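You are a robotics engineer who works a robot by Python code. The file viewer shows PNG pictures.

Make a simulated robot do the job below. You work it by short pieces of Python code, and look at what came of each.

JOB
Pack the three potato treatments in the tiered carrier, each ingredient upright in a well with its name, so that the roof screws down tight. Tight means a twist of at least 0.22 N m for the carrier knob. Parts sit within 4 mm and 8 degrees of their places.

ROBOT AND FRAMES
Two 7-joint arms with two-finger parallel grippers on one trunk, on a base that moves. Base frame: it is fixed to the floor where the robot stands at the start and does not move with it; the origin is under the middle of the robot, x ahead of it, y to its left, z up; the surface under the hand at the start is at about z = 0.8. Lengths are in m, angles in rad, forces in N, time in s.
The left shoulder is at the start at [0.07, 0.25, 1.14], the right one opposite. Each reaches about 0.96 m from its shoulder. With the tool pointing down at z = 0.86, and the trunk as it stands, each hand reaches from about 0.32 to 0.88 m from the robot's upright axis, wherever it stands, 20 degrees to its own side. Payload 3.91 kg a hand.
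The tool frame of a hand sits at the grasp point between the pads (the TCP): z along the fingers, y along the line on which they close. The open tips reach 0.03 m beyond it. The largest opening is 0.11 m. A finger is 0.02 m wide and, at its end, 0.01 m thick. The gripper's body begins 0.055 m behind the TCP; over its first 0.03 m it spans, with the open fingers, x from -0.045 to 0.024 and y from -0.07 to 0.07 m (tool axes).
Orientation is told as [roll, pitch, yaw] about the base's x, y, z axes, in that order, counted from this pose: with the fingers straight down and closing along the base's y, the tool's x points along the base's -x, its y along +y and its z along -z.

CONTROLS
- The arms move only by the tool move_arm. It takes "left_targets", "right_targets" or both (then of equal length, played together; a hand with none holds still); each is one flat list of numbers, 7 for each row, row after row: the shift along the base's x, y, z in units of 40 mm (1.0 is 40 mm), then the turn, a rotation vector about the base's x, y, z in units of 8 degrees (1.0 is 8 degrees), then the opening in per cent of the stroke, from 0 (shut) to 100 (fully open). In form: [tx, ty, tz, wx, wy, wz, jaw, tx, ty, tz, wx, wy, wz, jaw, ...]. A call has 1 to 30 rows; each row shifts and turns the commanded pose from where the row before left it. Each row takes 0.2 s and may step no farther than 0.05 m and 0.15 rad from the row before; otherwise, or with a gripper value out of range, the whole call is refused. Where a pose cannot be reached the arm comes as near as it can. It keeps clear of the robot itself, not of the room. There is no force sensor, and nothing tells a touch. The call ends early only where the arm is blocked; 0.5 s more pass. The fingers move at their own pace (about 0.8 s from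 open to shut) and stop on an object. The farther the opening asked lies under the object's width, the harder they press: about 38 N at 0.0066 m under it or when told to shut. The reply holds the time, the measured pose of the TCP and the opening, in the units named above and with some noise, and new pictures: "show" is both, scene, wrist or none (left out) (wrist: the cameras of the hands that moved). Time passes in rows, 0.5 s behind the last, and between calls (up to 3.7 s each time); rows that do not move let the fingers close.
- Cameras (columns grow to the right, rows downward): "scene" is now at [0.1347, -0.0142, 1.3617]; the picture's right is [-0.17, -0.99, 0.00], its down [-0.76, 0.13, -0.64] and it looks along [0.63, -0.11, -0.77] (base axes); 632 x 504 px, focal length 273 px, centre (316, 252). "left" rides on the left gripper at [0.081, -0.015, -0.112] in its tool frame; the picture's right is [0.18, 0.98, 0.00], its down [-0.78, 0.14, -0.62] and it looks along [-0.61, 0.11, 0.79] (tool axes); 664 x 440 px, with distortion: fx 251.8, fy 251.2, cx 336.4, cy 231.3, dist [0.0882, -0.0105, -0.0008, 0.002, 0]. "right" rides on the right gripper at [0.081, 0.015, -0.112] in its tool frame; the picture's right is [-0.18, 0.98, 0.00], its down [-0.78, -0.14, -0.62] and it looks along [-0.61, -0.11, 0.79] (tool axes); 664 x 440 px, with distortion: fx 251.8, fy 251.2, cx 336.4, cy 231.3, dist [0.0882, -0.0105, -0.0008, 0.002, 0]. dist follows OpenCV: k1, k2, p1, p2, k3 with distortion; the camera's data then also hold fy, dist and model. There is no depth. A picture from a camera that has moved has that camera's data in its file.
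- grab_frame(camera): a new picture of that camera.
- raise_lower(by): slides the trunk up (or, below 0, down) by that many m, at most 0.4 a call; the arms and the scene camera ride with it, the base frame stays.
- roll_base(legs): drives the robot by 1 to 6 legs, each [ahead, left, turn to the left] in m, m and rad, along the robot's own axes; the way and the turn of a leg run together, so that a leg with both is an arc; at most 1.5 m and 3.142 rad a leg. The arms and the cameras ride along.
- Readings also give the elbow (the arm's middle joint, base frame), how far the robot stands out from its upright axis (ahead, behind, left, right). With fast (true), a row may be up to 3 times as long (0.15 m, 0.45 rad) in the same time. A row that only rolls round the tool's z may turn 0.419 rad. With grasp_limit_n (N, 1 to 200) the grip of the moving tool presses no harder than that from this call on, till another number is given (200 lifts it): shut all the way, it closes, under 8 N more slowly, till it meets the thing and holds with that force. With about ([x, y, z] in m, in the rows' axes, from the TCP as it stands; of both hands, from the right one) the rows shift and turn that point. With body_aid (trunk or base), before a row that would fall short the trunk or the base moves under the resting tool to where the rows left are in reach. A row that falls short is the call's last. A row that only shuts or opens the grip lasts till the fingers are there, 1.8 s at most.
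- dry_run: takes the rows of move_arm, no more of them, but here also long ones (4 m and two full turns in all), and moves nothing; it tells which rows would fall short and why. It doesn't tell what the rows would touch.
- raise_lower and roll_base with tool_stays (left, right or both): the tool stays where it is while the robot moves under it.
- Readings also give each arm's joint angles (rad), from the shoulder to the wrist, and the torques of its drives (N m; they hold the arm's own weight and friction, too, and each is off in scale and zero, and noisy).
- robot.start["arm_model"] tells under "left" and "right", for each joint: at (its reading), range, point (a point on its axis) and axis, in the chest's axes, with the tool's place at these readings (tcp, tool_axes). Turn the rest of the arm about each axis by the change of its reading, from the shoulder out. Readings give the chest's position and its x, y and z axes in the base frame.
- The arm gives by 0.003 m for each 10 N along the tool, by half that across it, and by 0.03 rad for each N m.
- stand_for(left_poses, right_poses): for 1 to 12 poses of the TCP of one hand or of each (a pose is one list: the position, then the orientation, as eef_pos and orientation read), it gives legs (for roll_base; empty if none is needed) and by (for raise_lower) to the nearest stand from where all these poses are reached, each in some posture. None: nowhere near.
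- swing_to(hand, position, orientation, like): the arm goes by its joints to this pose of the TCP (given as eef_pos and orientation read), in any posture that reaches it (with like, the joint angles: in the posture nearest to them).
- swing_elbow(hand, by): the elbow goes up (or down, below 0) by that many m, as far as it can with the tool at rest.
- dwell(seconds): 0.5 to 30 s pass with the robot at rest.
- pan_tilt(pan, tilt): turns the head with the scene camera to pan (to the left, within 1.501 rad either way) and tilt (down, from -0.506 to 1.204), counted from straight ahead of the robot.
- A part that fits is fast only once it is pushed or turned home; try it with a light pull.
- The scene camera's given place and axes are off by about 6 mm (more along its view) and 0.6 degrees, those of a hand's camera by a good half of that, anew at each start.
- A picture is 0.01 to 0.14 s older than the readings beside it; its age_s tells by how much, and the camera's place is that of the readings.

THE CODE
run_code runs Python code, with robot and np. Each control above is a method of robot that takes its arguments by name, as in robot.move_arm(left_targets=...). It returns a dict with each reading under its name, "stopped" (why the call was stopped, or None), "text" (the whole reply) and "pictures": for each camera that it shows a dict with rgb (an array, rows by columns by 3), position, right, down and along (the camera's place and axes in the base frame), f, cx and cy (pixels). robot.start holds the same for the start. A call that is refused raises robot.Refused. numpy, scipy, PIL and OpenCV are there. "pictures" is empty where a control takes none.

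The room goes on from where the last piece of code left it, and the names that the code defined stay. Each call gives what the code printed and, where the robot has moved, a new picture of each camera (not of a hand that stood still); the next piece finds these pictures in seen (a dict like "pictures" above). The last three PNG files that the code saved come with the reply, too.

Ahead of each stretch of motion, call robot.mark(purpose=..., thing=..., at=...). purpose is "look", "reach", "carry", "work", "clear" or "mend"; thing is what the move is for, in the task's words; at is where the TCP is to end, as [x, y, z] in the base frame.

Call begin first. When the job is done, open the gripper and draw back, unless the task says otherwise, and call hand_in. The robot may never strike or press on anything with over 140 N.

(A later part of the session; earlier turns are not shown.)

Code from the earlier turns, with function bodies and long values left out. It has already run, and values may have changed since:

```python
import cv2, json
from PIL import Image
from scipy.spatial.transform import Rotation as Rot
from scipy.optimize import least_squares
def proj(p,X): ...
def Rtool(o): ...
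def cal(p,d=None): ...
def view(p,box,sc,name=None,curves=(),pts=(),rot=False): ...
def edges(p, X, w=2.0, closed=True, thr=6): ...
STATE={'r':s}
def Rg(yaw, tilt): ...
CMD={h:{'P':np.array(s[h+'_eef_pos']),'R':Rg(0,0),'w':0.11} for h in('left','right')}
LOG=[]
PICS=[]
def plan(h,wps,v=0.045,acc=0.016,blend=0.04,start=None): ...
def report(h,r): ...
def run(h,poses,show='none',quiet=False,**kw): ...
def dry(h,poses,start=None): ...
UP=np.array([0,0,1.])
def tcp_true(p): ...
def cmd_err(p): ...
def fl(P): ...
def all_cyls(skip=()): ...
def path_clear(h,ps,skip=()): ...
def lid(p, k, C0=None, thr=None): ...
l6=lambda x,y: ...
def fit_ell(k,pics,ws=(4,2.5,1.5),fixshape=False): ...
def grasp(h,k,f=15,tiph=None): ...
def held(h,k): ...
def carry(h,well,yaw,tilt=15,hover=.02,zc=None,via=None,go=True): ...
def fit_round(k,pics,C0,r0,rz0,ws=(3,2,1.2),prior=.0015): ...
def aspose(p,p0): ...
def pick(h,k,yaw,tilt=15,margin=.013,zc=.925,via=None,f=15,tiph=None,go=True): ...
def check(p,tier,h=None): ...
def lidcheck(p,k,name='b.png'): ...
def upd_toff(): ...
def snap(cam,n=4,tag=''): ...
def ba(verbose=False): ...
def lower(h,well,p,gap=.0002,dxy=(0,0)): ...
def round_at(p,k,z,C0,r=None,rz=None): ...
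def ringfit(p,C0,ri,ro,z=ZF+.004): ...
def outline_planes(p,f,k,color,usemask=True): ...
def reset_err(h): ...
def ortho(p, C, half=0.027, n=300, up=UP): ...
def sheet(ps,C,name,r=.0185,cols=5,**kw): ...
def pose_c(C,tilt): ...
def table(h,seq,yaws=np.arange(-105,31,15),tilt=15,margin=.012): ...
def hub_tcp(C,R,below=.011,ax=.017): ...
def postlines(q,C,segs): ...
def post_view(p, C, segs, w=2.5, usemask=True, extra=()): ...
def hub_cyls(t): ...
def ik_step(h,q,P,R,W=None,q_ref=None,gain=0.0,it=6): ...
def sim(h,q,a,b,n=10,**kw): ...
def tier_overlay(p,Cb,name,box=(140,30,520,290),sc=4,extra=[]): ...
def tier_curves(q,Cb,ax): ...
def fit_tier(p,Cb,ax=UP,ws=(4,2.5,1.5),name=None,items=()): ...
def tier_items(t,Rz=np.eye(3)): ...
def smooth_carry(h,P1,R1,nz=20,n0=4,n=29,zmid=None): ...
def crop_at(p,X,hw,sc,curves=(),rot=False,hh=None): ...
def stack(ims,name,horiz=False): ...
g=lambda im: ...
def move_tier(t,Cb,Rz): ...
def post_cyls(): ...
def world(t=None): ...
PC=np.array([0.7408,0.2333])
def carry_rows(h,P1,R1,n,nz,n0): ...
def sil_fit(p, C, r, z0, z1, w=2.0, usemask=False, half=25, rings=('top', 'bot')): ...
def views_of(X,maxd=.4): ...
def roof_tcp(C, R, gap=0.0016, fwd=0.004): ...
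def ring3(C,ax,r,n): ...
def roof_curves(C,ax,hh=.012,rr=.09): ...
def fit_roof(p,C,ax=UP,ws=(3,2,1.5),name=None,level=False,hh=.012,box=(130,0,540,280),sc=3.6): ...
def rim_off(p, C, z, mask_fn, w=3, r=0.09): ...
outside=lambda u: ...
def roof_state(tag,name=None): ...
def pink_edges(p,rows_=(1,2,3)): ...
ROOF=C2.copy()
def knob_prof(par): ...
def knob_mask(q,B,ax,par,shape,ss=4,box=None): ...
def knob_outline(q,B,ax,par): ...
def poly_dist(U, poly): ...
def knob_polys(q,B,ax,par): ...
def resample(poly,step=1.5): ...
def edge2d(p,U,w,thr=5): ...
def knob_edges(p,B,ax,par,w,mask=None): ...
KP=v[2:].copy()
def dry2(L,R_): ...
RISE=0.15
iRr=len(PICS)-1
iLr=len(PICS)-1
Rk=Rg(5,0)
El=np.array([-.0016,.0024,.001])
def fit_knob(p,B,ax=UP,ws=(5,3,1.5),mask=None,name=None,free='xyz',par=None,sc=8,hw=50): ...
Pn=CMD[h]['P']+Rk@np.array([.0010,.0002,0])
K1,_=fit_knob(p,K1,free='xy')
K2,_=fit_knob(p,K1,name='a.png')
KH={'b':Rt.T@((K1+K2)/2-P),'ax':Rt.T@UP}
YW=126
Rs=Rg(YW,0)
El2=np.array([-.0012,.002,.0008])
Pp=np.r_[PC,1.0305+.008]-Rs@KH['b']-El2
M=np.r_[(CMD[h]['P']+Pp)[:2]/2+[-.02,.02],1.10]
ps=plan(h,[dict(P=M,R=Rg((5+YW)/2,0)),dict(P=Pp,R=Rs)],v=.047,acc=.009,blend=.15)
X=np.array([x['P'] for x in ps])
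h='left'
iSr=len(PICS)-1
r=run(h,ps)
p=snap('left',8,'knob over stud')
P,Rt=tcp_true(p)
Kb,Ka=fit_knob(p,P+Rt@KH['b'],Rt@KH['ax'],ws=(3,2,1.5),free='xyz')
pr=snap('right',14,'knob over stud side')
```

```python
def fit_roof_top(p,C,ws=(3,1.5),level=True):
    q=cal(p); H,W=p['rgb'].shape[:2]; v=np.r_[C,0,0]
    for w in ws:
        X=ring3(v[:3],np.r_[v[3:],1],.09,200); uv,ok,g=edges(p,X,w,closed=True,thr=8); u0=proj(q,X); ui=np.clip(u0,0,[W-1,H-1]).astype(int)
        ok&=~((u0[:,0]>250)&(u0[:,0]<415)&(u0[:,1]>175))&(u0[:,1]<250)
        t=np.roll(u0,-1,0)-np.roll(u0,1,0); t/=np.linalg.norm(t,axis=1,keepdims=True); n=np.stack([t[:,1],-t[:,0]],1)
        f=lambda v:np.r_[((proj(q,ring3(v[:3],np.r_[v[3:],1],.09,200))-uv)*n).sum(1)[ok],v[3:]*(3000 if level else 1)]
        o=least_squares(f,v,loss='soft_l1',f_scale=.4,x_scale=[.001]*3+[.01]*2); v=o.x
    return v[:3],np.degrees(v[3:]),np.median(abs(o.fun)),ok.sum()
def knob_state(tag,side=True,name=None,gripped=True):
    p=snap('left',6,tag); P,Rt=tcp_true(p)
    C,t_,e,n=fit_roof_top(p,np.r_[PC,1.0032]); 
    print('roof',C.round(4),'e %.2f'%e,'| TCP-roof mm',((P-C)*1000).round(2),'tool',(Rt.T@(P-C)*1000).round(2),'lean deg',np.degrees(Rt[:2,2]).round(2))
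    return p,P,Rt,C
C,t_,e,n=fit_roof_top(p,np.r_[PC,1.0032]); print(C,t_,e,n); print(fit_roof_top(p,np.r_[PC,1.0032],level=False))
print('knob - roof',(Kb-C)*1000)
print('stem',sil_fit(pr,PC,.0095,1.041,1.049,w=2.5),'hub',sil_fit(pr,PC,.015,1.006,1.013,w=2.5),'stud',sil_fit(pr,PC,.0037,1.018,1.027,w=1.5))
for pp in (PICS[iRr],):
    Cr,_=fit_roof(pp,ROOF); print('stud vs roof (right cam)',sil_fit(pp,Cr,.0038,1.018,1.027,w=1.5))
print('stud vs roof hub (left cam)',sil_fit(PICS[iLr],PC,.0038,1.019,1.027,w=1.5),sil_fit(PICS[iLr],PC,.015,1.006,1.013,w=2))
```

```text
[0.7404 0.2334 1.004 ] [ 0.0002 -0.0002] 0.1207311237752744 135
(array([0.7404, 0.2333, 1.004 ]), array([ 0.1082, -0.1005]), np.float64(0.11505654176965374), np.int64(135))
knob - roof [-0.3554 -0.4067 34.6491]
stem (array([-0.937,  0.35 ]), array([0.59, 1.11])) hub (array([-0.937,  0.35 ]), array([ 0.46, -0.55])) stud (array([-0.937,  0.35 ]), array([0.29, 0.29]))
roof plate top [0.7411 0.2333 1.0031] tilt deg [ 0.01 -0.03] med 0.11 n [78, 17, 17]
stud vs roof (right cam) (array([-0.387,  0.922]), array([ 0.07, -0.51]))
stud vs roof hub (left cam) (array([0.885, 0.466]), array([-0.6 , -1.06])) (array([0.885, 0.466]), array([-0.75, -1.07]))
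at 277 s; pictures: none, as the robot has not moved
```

```python
h='left'
P0=CMD[h]['P'].copy()
ps=plan(h,[dict(P=P0+[.0004,.0002,-.006],v=.003),dict(P=P0+[.0004,.0002,-.011],v=.0015)],v=.003,acc=.003,blend=.002)
r=run(h,ps); print(r['left_joint torques'])
ZC0=P0[2]
def side_gap(tag,name=None):
    pr=snap('right',12,tag+' side')
    if name: view(pr,(440,165,530,245),14,name,rot=True)
    return pr
p,P,Rt,C=knob_state('knob on tip'); Kb,Ka=fit_knob(p,P+Rt@KH['b'],Rt@KH['ax'],ws=(3,2,1.5),free='xyz',name='a.png'); print('in hand',Rt.T@(Kb-P),'knob-roof',(Kb-C)*1000,'cmd dz',CMD[h]['P'][2]-ZC0)
pr=side_gap('knob on tip','c.png')
```

```text
left t 278.8 stopped None P [0.7412 0.2318 1.0738] dP mm [-1.4  1.1  1. ] dR [-0.0006  0.0008  0.0059] w 0.0346 
   q [1.375, 0.508, -1.269, 1.162, 1.328, -1.684, 2.817] elb [0.4229, 0.4292, 1.2277] chest [0.0069, 0.0009, 1.2923] base [0.0018, -0.0006, -0.002]
[31.99, -1.06, 10.2, 5.44, 0.22, -0.29, -0.31]
roof [0.7408 0.2332 1.0038] e 0.12 | TCP-roof mm [ 0.18 -1.27 70.01] tool [  1.12   0.68 -70.01] lean deg [-0.05 -0.02]
knob bottom [0.7408 0.2327 1.0279] tilt [ 0.04 -0.24] med 0.16 [12, 102]
in hand [-0.0008 -0.0003  0.046 ] knob-roof [-0.0883 -0.4975 24.0182] cmd dz -0.010999999999999899
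at 279 s; pictures: scene, left, a.png, c.png
```

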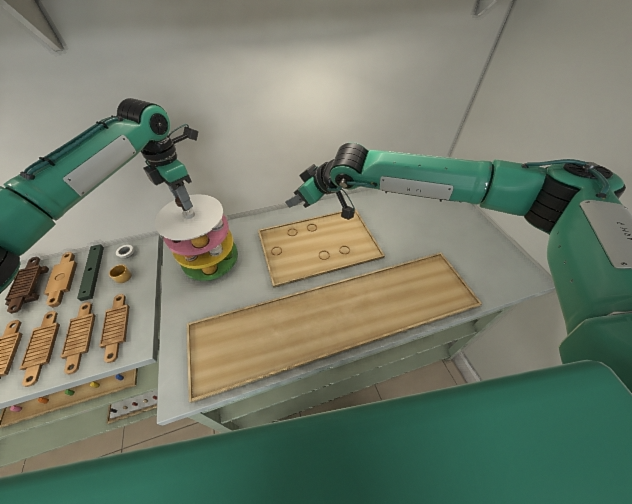

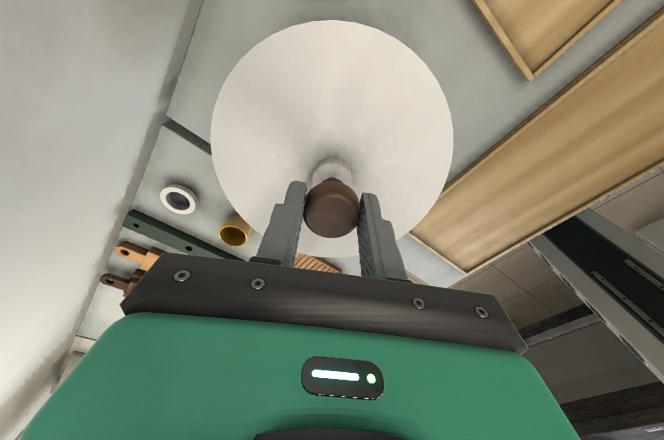

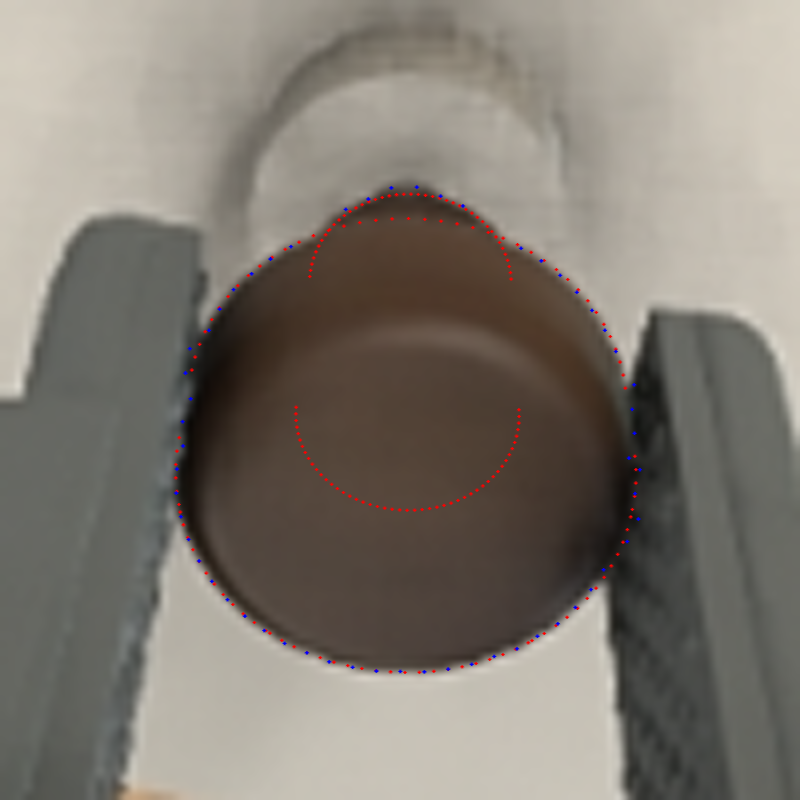

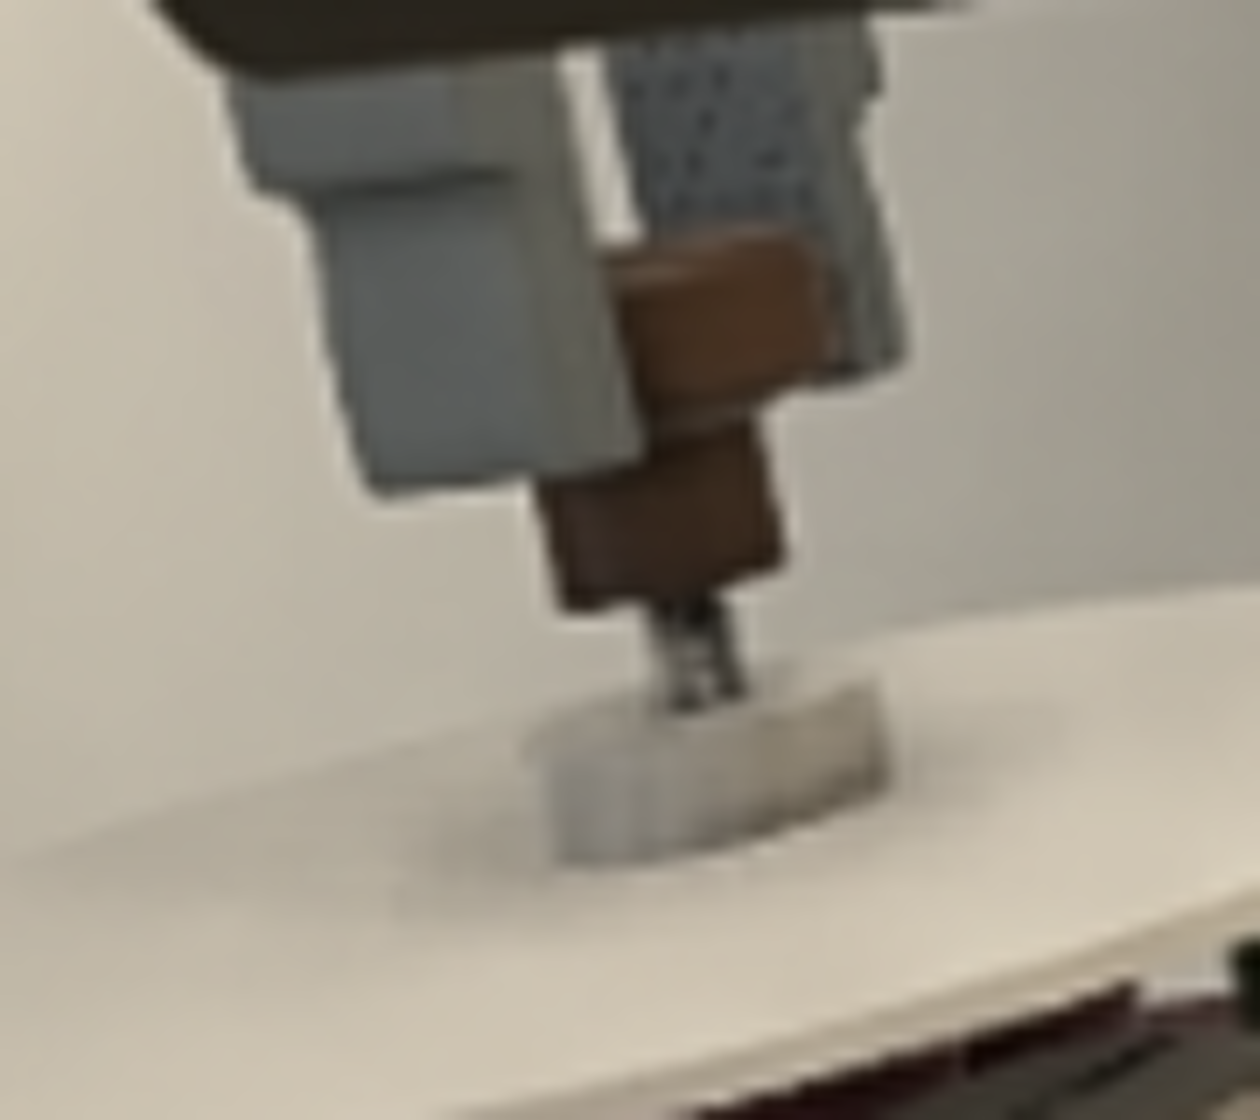

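```python
h='left'
zrel=(P-C)[2]; P0=CMD[h]['P'].copy(); tot=0
for k in range(5):
    st=.0025; a=CMD[h]['P'].copy()+([0,.0002,0] if k==0 else [0,0,0])
    r=run(h,[dict(CMD[h],P=a-UP*st/2),dict(CMD[h],P=a-UP*st)],quiet=True); tot+=st; print(r['left_joint torques'])
    p,P,Rt,C=knob_state('knob lowering'); lag=(P-C)[2]-(zrel-tot)
    Kb,Ka=fit_knob(p,P+Rt@KH['b'],Rt@KH['ax'],ws=(3,2,1.5),free='xyz'); bi=Rt.T@(Kb-P); print('   lag mm %.2f'%(lag*1000),'in hand',bi,'knob-roof',(Kb-C)*1000)
    if lag+(0.046-bi[2])>.0009: break
pr=side_gap('knob at thread','c.png')
```

```text
[31.84, -0.01, 10.57, 5.23, 0.01, -0.19, -0.4]
roof [0.7407 0.2332 1.0041] e 0.12 | TCP-roof mm [ 0.45 -0.27 67.59] tool [  0.52  -0.   -67.59] lean deg [-0.11 -0.13]
knob bottom [0.7408 0.2337 1.0256] tilt [ 0.1  -0.14] med 0.17 [12, 100]
   lag mm 0.08 in hand [-0.0009 -0.0003  0.0461] knob-roof [ 0.0717  0.4999 21.5166]
[31.53, 0.66, 9.78, 5.33, 0.09, -0.74, -0.37]
roof [0.7404 0.2336 1.0036] e 0.12 | TCP-roof mm [ 0.04 -0.44 64.63] tool [  0.5    0.22 -64.63] lean deg [ 0.07 -0.07]
knob bottom [0.7402 0.234  1.0221] tilt [-0.09 -0.19] med 0.16 [12, 100]
   lag mm -0.38 in hand [-0.0009 -0.0003  0.0461] knob-roof [-0.2143  0.412  18.5101]
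[31.08, 1.49, 9.6, 5.39, 0.12, -0.87, -0.29]
roof [0.7405 0.2337 1.0042] e 0.11 | TCP-roof mm [ 0.78 -0.92 62.36] tool [  1.32   0.04 -62.36] lean deg [-0.03 -0.15]
knob bottom [0.7411 0.2333 1.0206] tilt [ 0.02 -0.11] med 0.16 [11, 100]
   lag mm -0.14 in hand [-0.0007 -0.0003  0.0459] knob-roof [ 0.6058 -0.3432 16.4233]
[27.75, -0.08, 8.5, 4.56, 0.05, -0.84, -0.36]
roof [0.7408 0.2337 1.0035] e 0.11 | TCP-roof mm [ 0.58 -1.   62.37] tool [  1.37   0.07 -62.37] lean deg [ 0.16 -0.14]
knob bottom [0.7413 0.2334 1.0199] tilt [-0.18 -0.13] med 0.15 [11, 100]
   lag mm 2.36 in hand [-0.0007 -0.0003  0.046 ] knob-roof [ 0.536  -0.3429 16.3926]
at 281 s; pictures: scene, left, c.png
```

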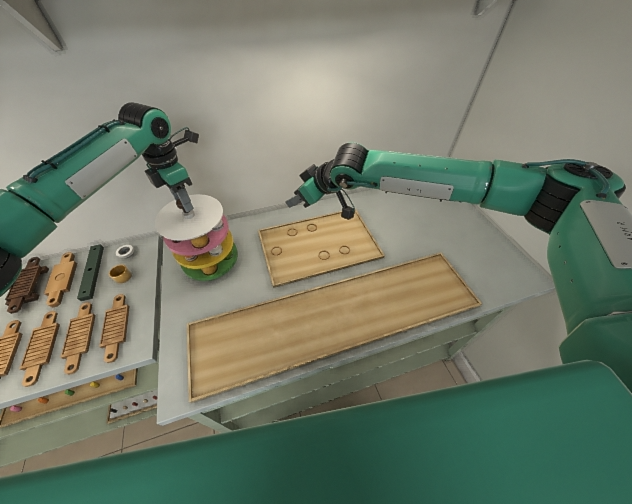

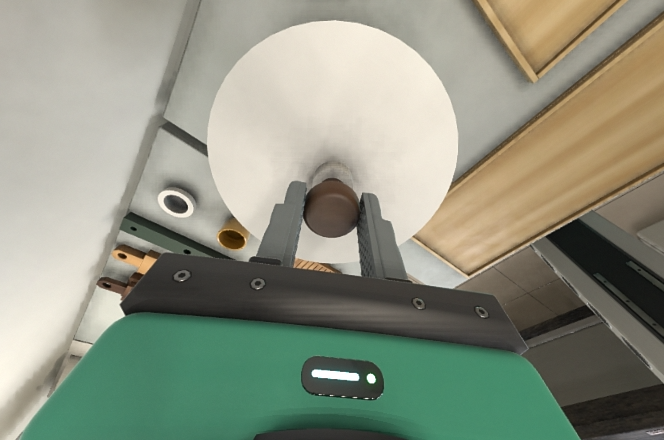

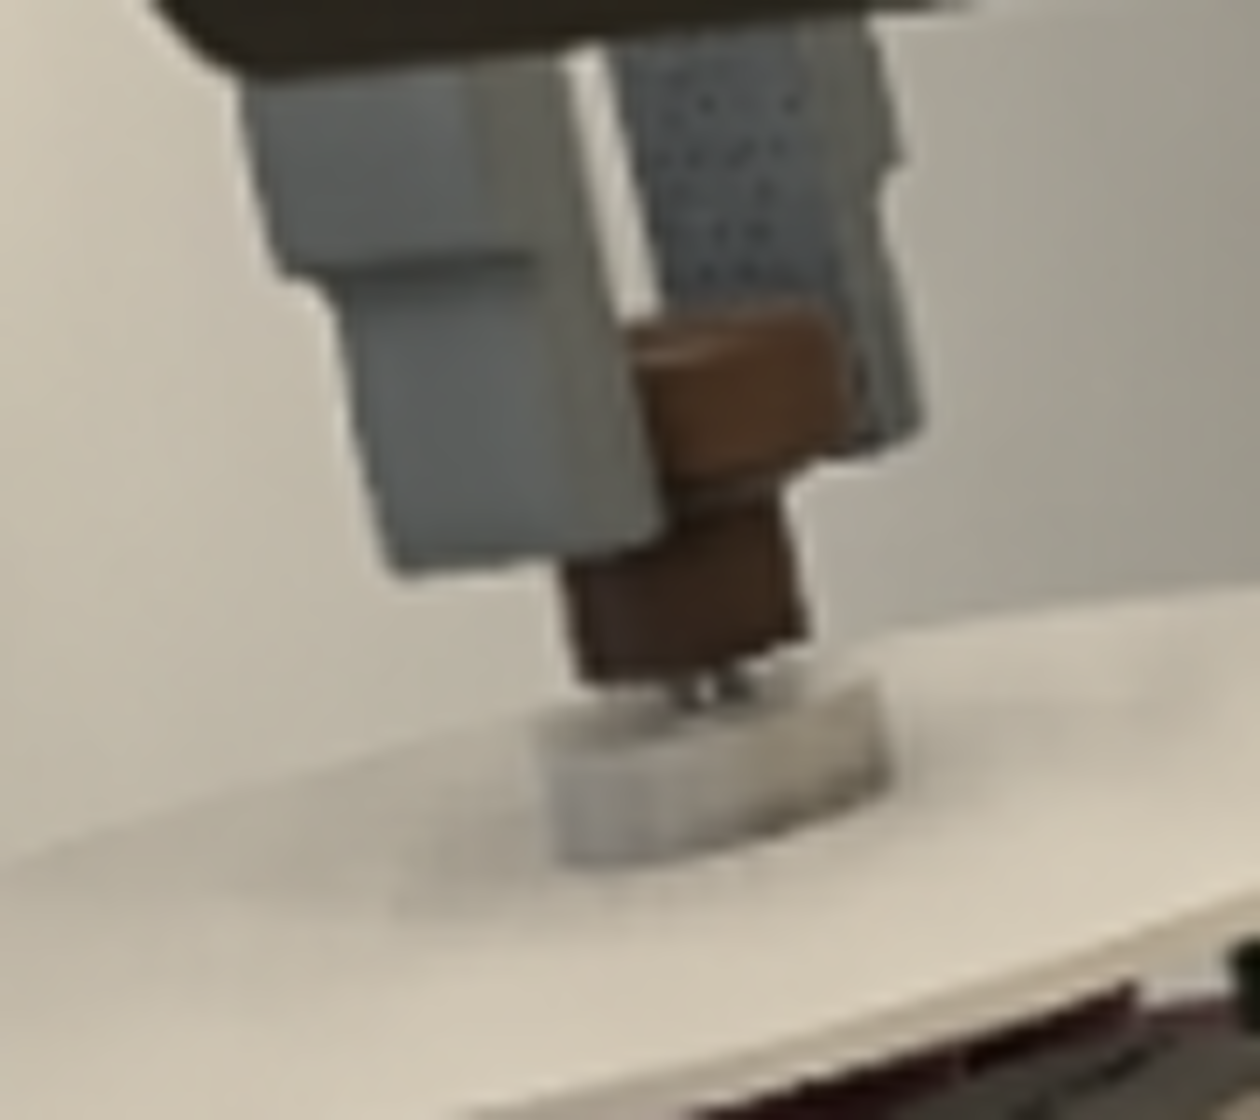

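```python
h='left'
robot.mark(purpose='work',thing='carrier knob',at=fl(np.r_[PC,1.061]))
YAW={'v':float(YW)}
def turn_rows(dyaw,step,ecc=(0,0),dz=0.,ease=True):
    n=int(np.ceil(abs(np.radians(dyaw))/step))+(1 if ease else 0); wts=np.ones(n)
    if ease and n>2: wts[0]=wts[-1]=.5
    s=np.cumsum(wts)/wts.sum(); e=np.array([*ecc,0.]); R0=CMD[h]['R']; ctr=CMD[h]['P']+R0@e; out=[]
    for a in s:
        R=Rot.from_euler('z',dyaw*a,degrees=True).as_matrix()@R0; out.append(dict(P=ctr-R@e+UP*dz*a,R=R,w=CMD[h]['w']))
    return out
TQ=[]
def do(ps,dyaw=0,tag='',**kw):
    r=run(h,ps,quiet=True,**kw); YAW['v']+=dyaw; TQ.append((tag,YAW['v'],r['left_joint torques']))
    e=Rot.from_matrix(Rtool(r['left_orientation'])@CMD[h]['R'].T).as_rotvec()
    print(tag,'t',r['time'],'yaw %.0f'%YAW['v'],'q',r['left_joint angles'],'tq',r['left_joint torques'],'w',r['left_gripper_width'],'dR',e.round(4),'dP',((np.array(r['left_eef_pos'])-CMD[h]['P'])*1000).round(1))
    return r
r=do(turn_rows(-165,.148,(-.0008,0)),-165,'start')
p,P,Rt,C=knob_state('half turn'); Kb,Ka=fit_knob(p,P+Rt@KH['b'],Rt@KH['ax'],ws=(3,2,1.5),free='xyz'); print('in hand',Rt.T@(Kb-P),'knob-roof',(Kb-C)*1000)
pr=side_gap('half turn','c.png')
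```

```text
start t 285.8 yaw -39 q [1.433, 0.527, -1.395, 1.164, 1.417, -1.616, -0.054] tq [28.53, -1.3, 8.41, 3.59, -0.1, -0.2, -0.41] w 0.0346 dR [-0.0011 -0.003   0.0047] dP [-0.9  1.5  3.6]
roof [0.7408 0.2332 1.0039] e 0.12 | TCP-roof mm [-0.63  1.17 61.72] tool [  1.09   0.57 -61.72] lean deg [ 0.13 -0.04]
knob bottom [0.7409 0.2335 1.0192] tilt [-0.18  0.3 ] med 0.09 [11, 94]
in hand [-0.001  -0.0003  0.0464] knob-roof [ 0.0373  0.2982 15.2952]
at 286 s; pictures: scene, left, c.png
```

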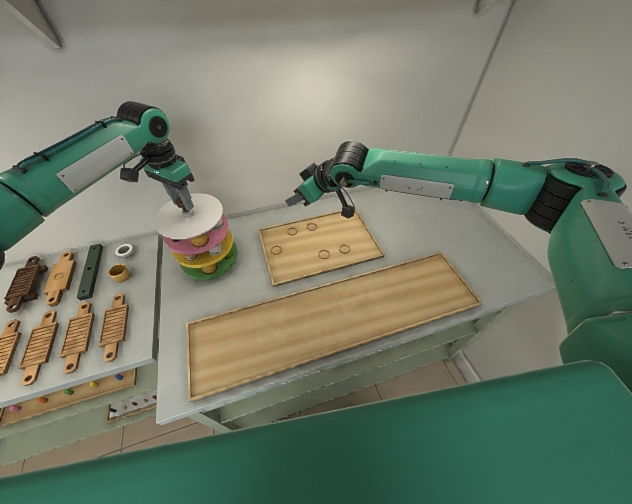

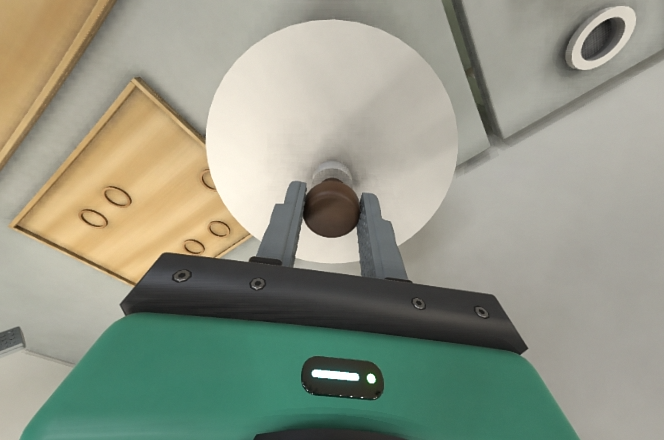

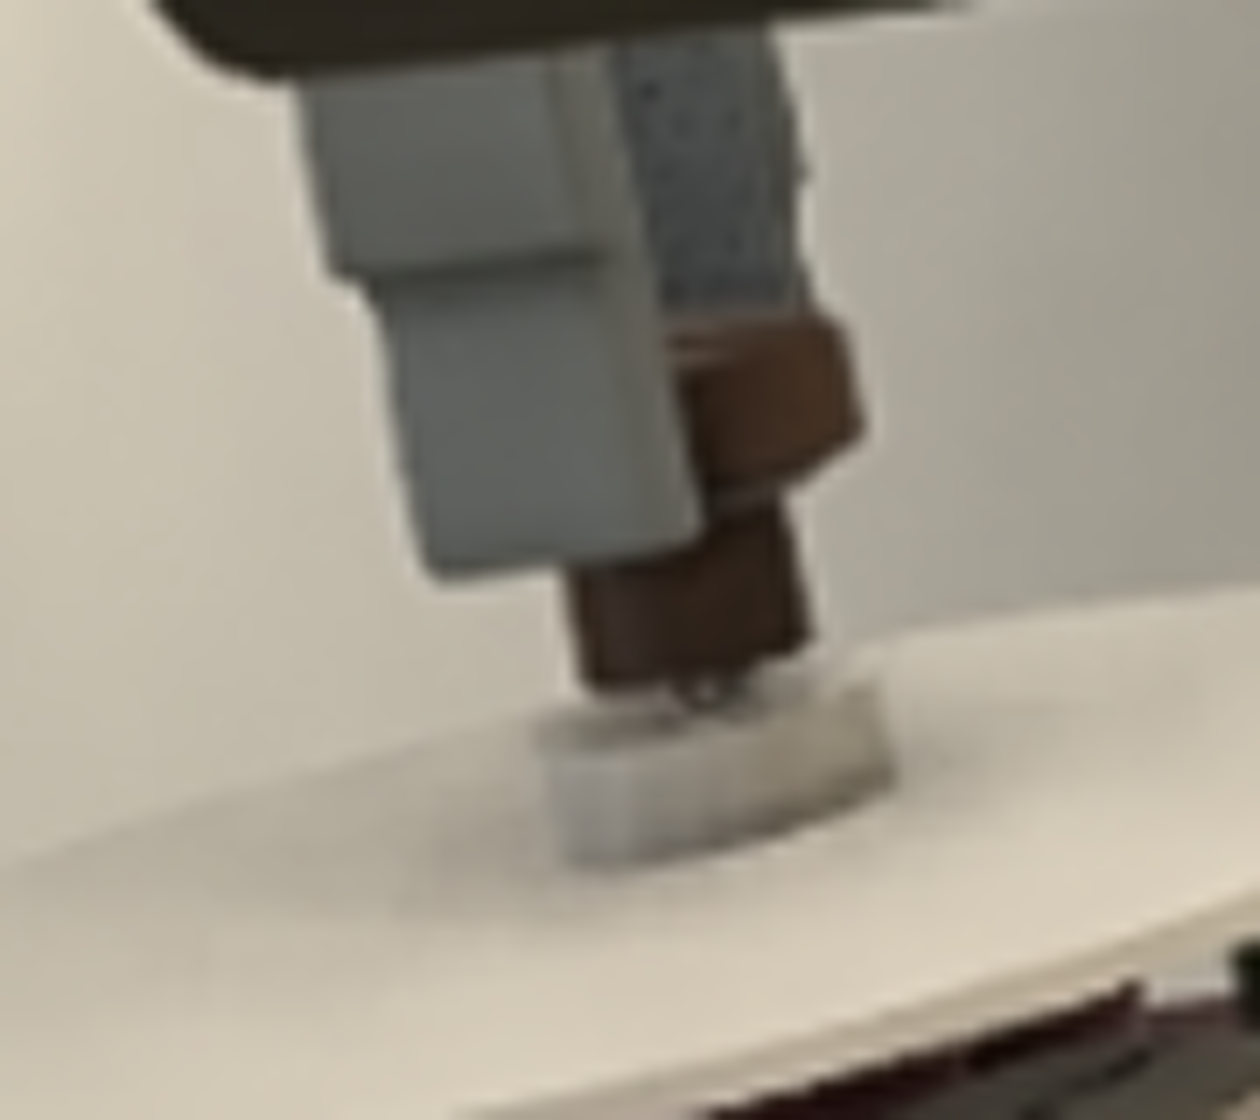

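```python
r=do(turn_rows(-160,.148,(-.0008,0)),-160,'stroke 1')
p,P,Rt,C=knob_state('stroke 1 end'); Kb,Ka=fit_knob(p,P+Rt@KH['b'],Rt@KH['ax'],ws=(3,2,1.5),free='xyz'); print('in hand',Rt.T@(Kb-P),'knob-roof',(Kb-C)*1000)
pr=side_gap('stroke 1','c.png'); print([l for l in r['text'].split('\n') if 'allow' in l])
# has the stack turned or shifted?  compare the tiers in the right camera with the picture from before
def stack_diff(pr,name):
    a=PICS[iSr]['rgb'][0:200,380:590].astype(float); b=pr['rgb'][0:200,380:590].astype(float)
    g=lambda im:cv2.cvtColor(im.astype(np.float32),cv2.COLOR_RGB2GRAY)
    wm=np.eye(2,3,dtype=np.float32); out=[]
    for nm,(x0,y0,x1,y1) in {'green':(425,15,535,70),'yellow':(410,70,540,135),'pink':(415,115,550,170),'tray':(250,0,375,75)}.items():
        A=g(PICS[iSr]['rgb'][y0:y1,x0:x1]); Bq=g(pr['rgb'][y0:y1,x0:x1]); out.append((nm,cv2.findTransformECC(A,Bq,wm.copy(),cv2.MOTION_TRANSLATION)[1][:,2].round(2)))
    print(out)
    im=np.hstack([a,b])[::-1,::-1]; Image.fromarray(cv2.resize(im.astype(np.uint8),None,fx=4,fy=4,interpolation=cv2.INTER_CUBIC)).save(name)
stack_diff(pr,'b.png')
```

```text
stroke 1 t 290.1 yaw -199 q [1.491, 0.529, -1.497, 1.157, 1.492, -1.566, -2.848] tq [29.56, -0.82, 9.13, 4.02, 0.4, -1.01, -0.41] w 0.0346 dR [-0.0029 -0.0022 -0.003 ] dP [-0.3  2.5  2.8]
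roof [0.7404 0.2334 1.0035] e 0.11 | TCP-roof mm [ 1.22 -0.29 61.17] tool [  1.47  -0.01 -61.17] lean deg [ 0.15 -0.17]
knob bottom [0.741  0.2335 1.0185] tilt [-0.02 -0.06] med 0.13 [11, 100]
in hand [-0.0008 -0.0003  0.0462] knob-roof [ 0.6483  0.1258 14.9817]
["left joints allow a turn about the tool's z of: [0.0, -5.934]"]
[('green', array([-0.71, -0.7 ], dtype=float32)), ('yellow', array([-0.7 , -0.69], dtype=float32)), ('pink', array([-0.73, -0.58], dtype=float32)), ('tray', array([-0.75, -0.85], dtype=float32))]
at 290 s; pictures: scene, left, c.png, b.png
```

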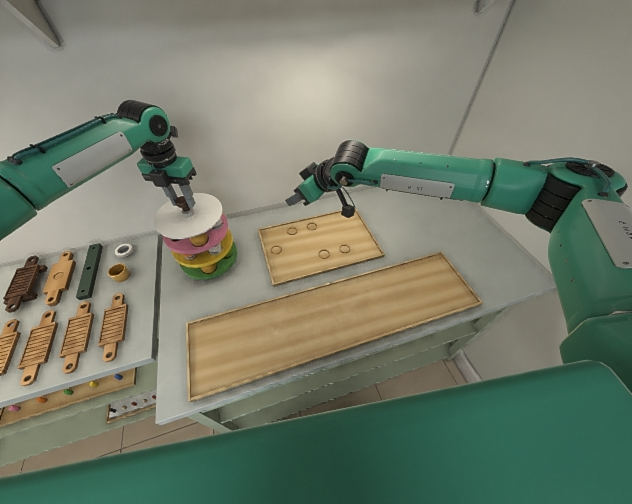

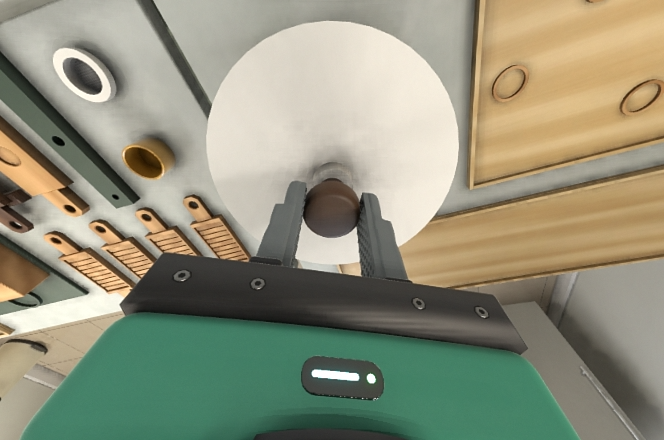

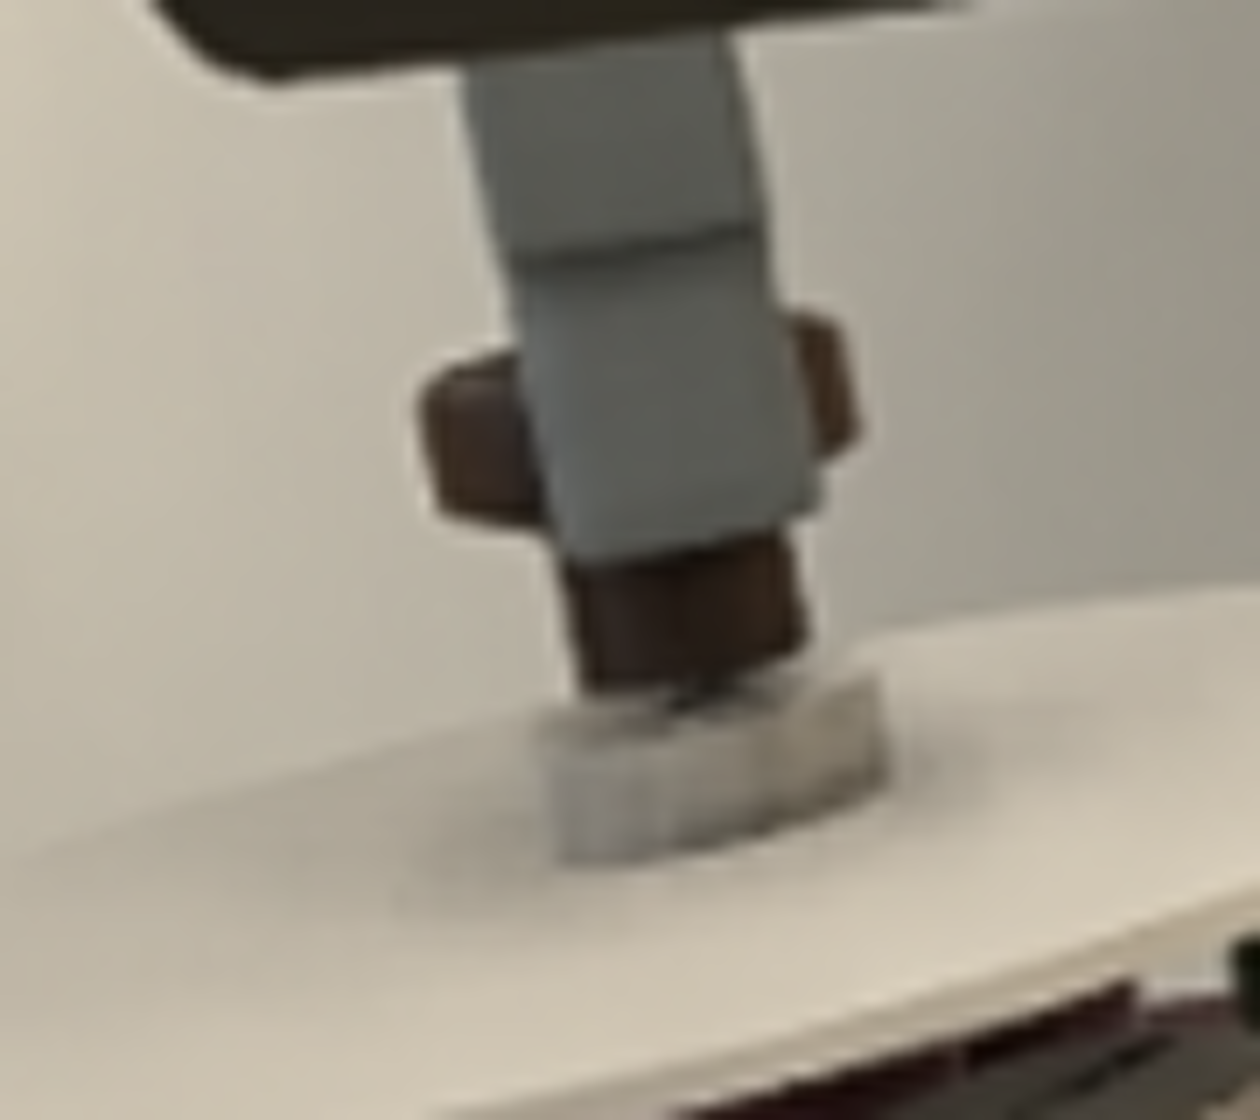

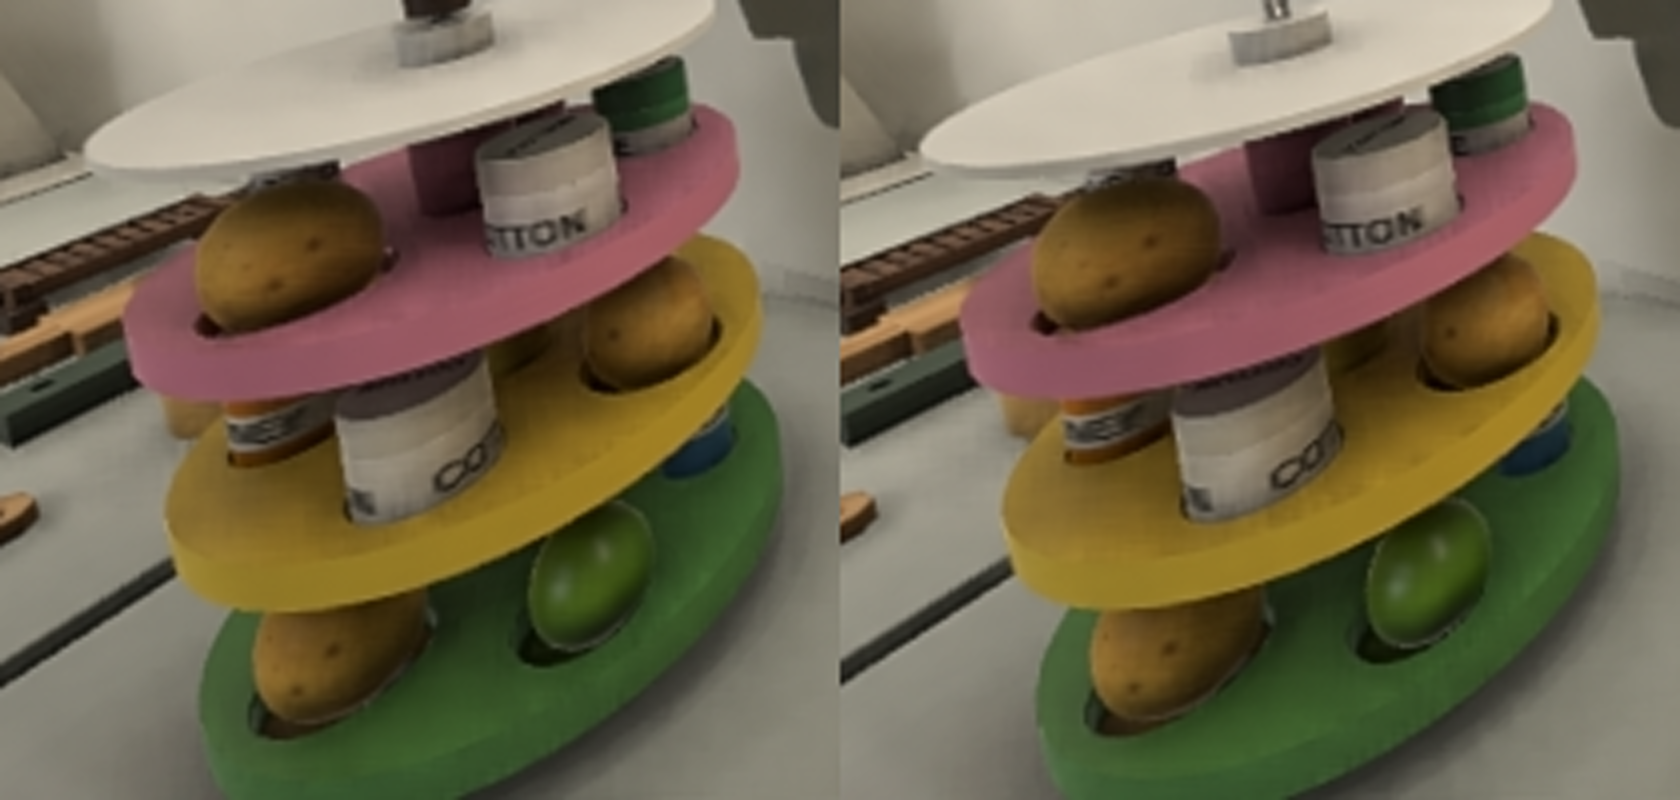

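```python
h='left'
def rewind(dyaw,shift,w=.046):
    a=dict(CMD[h],w=w); b=dict(a,P=a['P']+shift); save=CMD[h]; CMD[h]=b
    ps=[a,b]+turn_rows(dyaw,.41); CMD[h]=save; return ps
sh=CMD[h]['R']@np.array([-.0008,0,0])+[0,0,.0003]
r=do(rewind(325,sh),325,'rewind')
p,P,Rt,C=knob_state('rewound 1'); Kb,Ka=fit_knob(p,np.r_[C[:2],C[2]+.015],UP,ws=(3,2,1.5),free='xyz',name='a.png'); print('in hand',Rt.T@(Kb-P),'knob-roof',(Kb-C)*1000,'knob-TCP',(Kb-P)*1000)
pr=side_gap('rewound 1','c.png')
```

```text
rewind t 294.2 yaw 126 q [1.379, 0.513, -1.288, 1.162, 1.344, -1.672, 2.822] tq [31.93, -0.13, 10.06, 5.28, -0.06, -0.22, -0.4] w 0.0455 dR [-0.0022  0.0046  0.0089] dP [-2.1  2.2  0.5]
roof [0.7409 0.2334 1.0039] e 0.12 | TCP-roof mm [-1.16 -0.07 60.09] tool [ -0.71   1.3  -60.08] lean deg [-0.29 -0.12]
knob bottom [0.7415 0.2333 1.0189] tilt [0. 0.] med 0.08 [11, 106]
in hand [ 0.0012 -0.0016  0.045 ] knob-roof [ 0.5873 -0.1681 15.0434] knob-TCP [  1.7446  -0.0932 -45.0453]
at 294 s; pictures: scene, left, a.png, c.png
```

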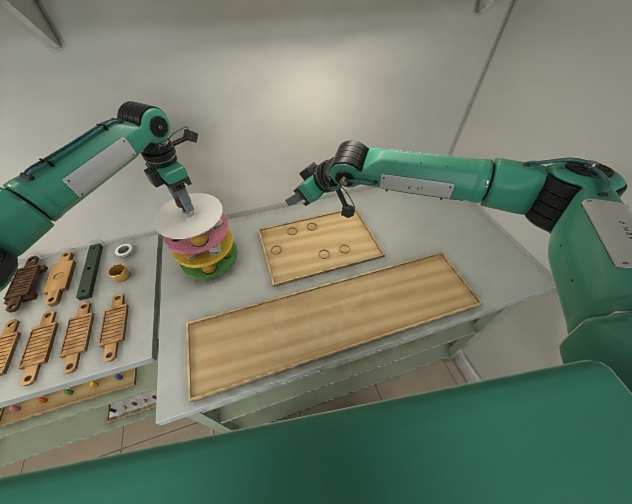

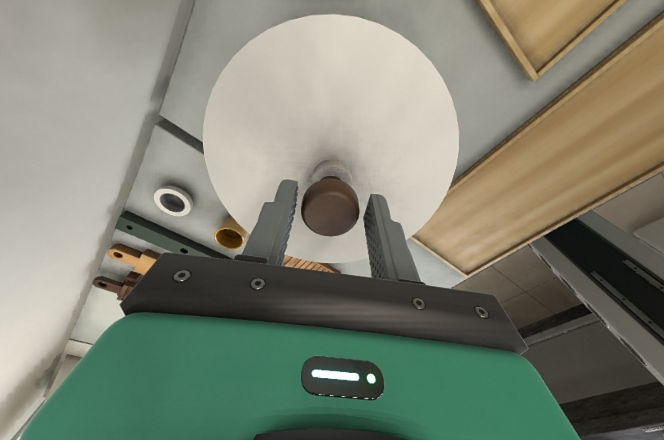

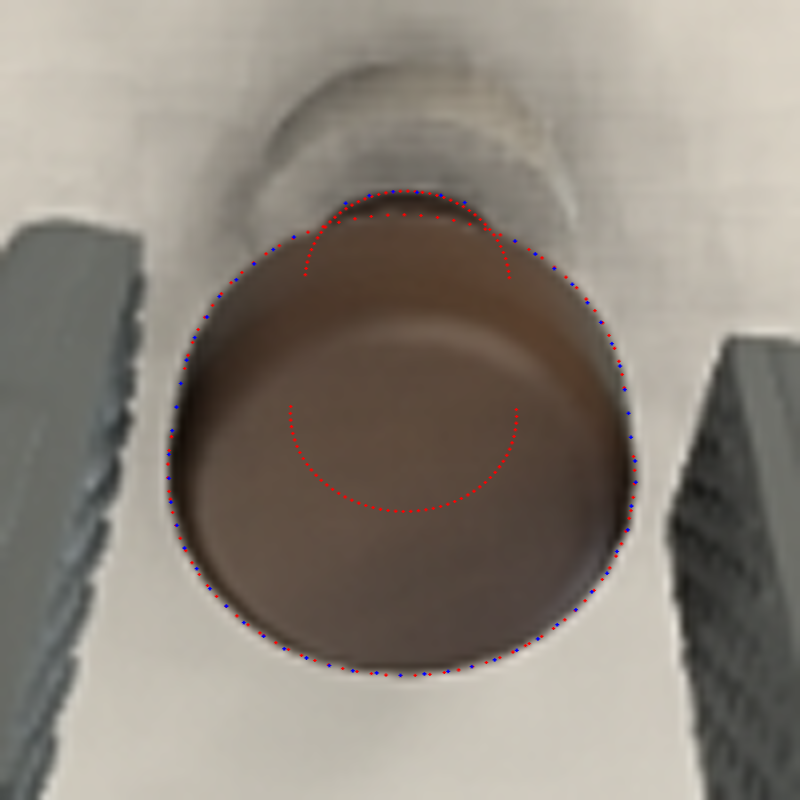

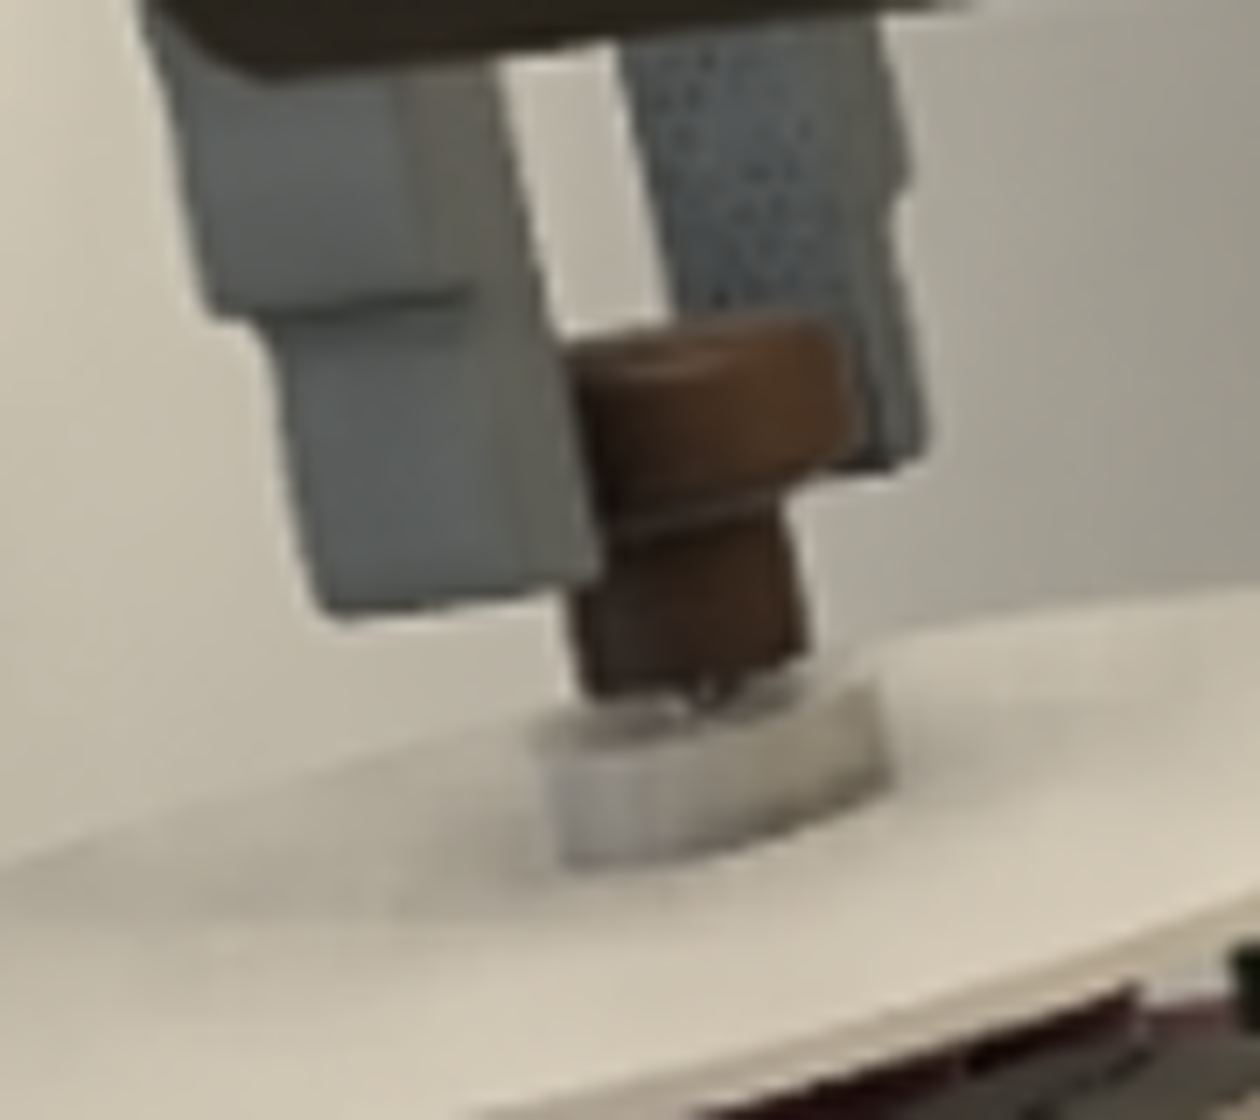

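```python
h='left'
def grip_rows(shift):
    a=dict(CMD[h],P=CMD[h]['P']+shift); return [a,dict(a,w=0.0),dict(a,w=0.0,P=a['P']-UP*.0006)]
def stroke(shift,dyaw=-325,step=.36,F=12,tag=''):
    g=grip_rows(np.array(shift,float)); save=CMD[h]; CMD[h]=g[-1]; ps=g+turn_rows(dyaw,step); CMD[h]=save
    return do(ps,dyaw,tag,grasp_limit_n=F)
def check(tag,guess,name=None):
    p,P,Rt,C=knob_state(tag); Kb,Ka=fit_knob(p,np.r_[C[:2],C[2]+guess],UP,ws=(3,2,1.5),free='xyz'); print('in hand',Rt.T@(Kb-P),'knob-roof',(Kb-C)*1000,'knob-TCP',(Kb-P)*1000)
    return p,P,Rt,C,Kb
r=stroke([.0012,-.0001,0],tag='stroke 2')
p,P,Rt,C,Kb=check('stroke 2 end',.0139)
pr=side_gap('stroke 2','c.png'); stack_diff(pr,'b.png')
```

```text
stroke 2 t 299.4 yaw -199 q [1.484, 0.529, -1.487, 1.162, 1.482, -1.573, -2.843] tq [35.42, -0.14, 12.48, 3.22, -0.48, 0.08, -0.38] w 0.0347 dR [ 0.0012 -0.0025  0.001 ] dP [-1.7  1.3 -0.5]
roof [0.7406 0.2336 1.0037] e 0.12 | TCP-roof mm [ 0.19 -0.08 58.87] tool [  0.27  -0.09 -58.87] lean deg [0.09 0.07]
knob bottom [0.7413 0.2336 1.0177] tilt [0. 0.] med 0.13 [12, 104]
in hand [ 0.0004 -0.0002  0.0449] knob-roof [ 0.7281  0.0043 13.9929] knob-TCP [  0.5374   0.0834 -44.8747]
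[('green', array([-0.64, -1.09], dtype=float32)), ('yellow', array([-0.67, -1.01], dtype=float32)), ('pink', array([-0.7 , -0.82], dtype=float32)), ('tray', array([-0.75, -1.35], dtype=float32))]
at 299 s; pictures: scene, left, c.png, b.png
```

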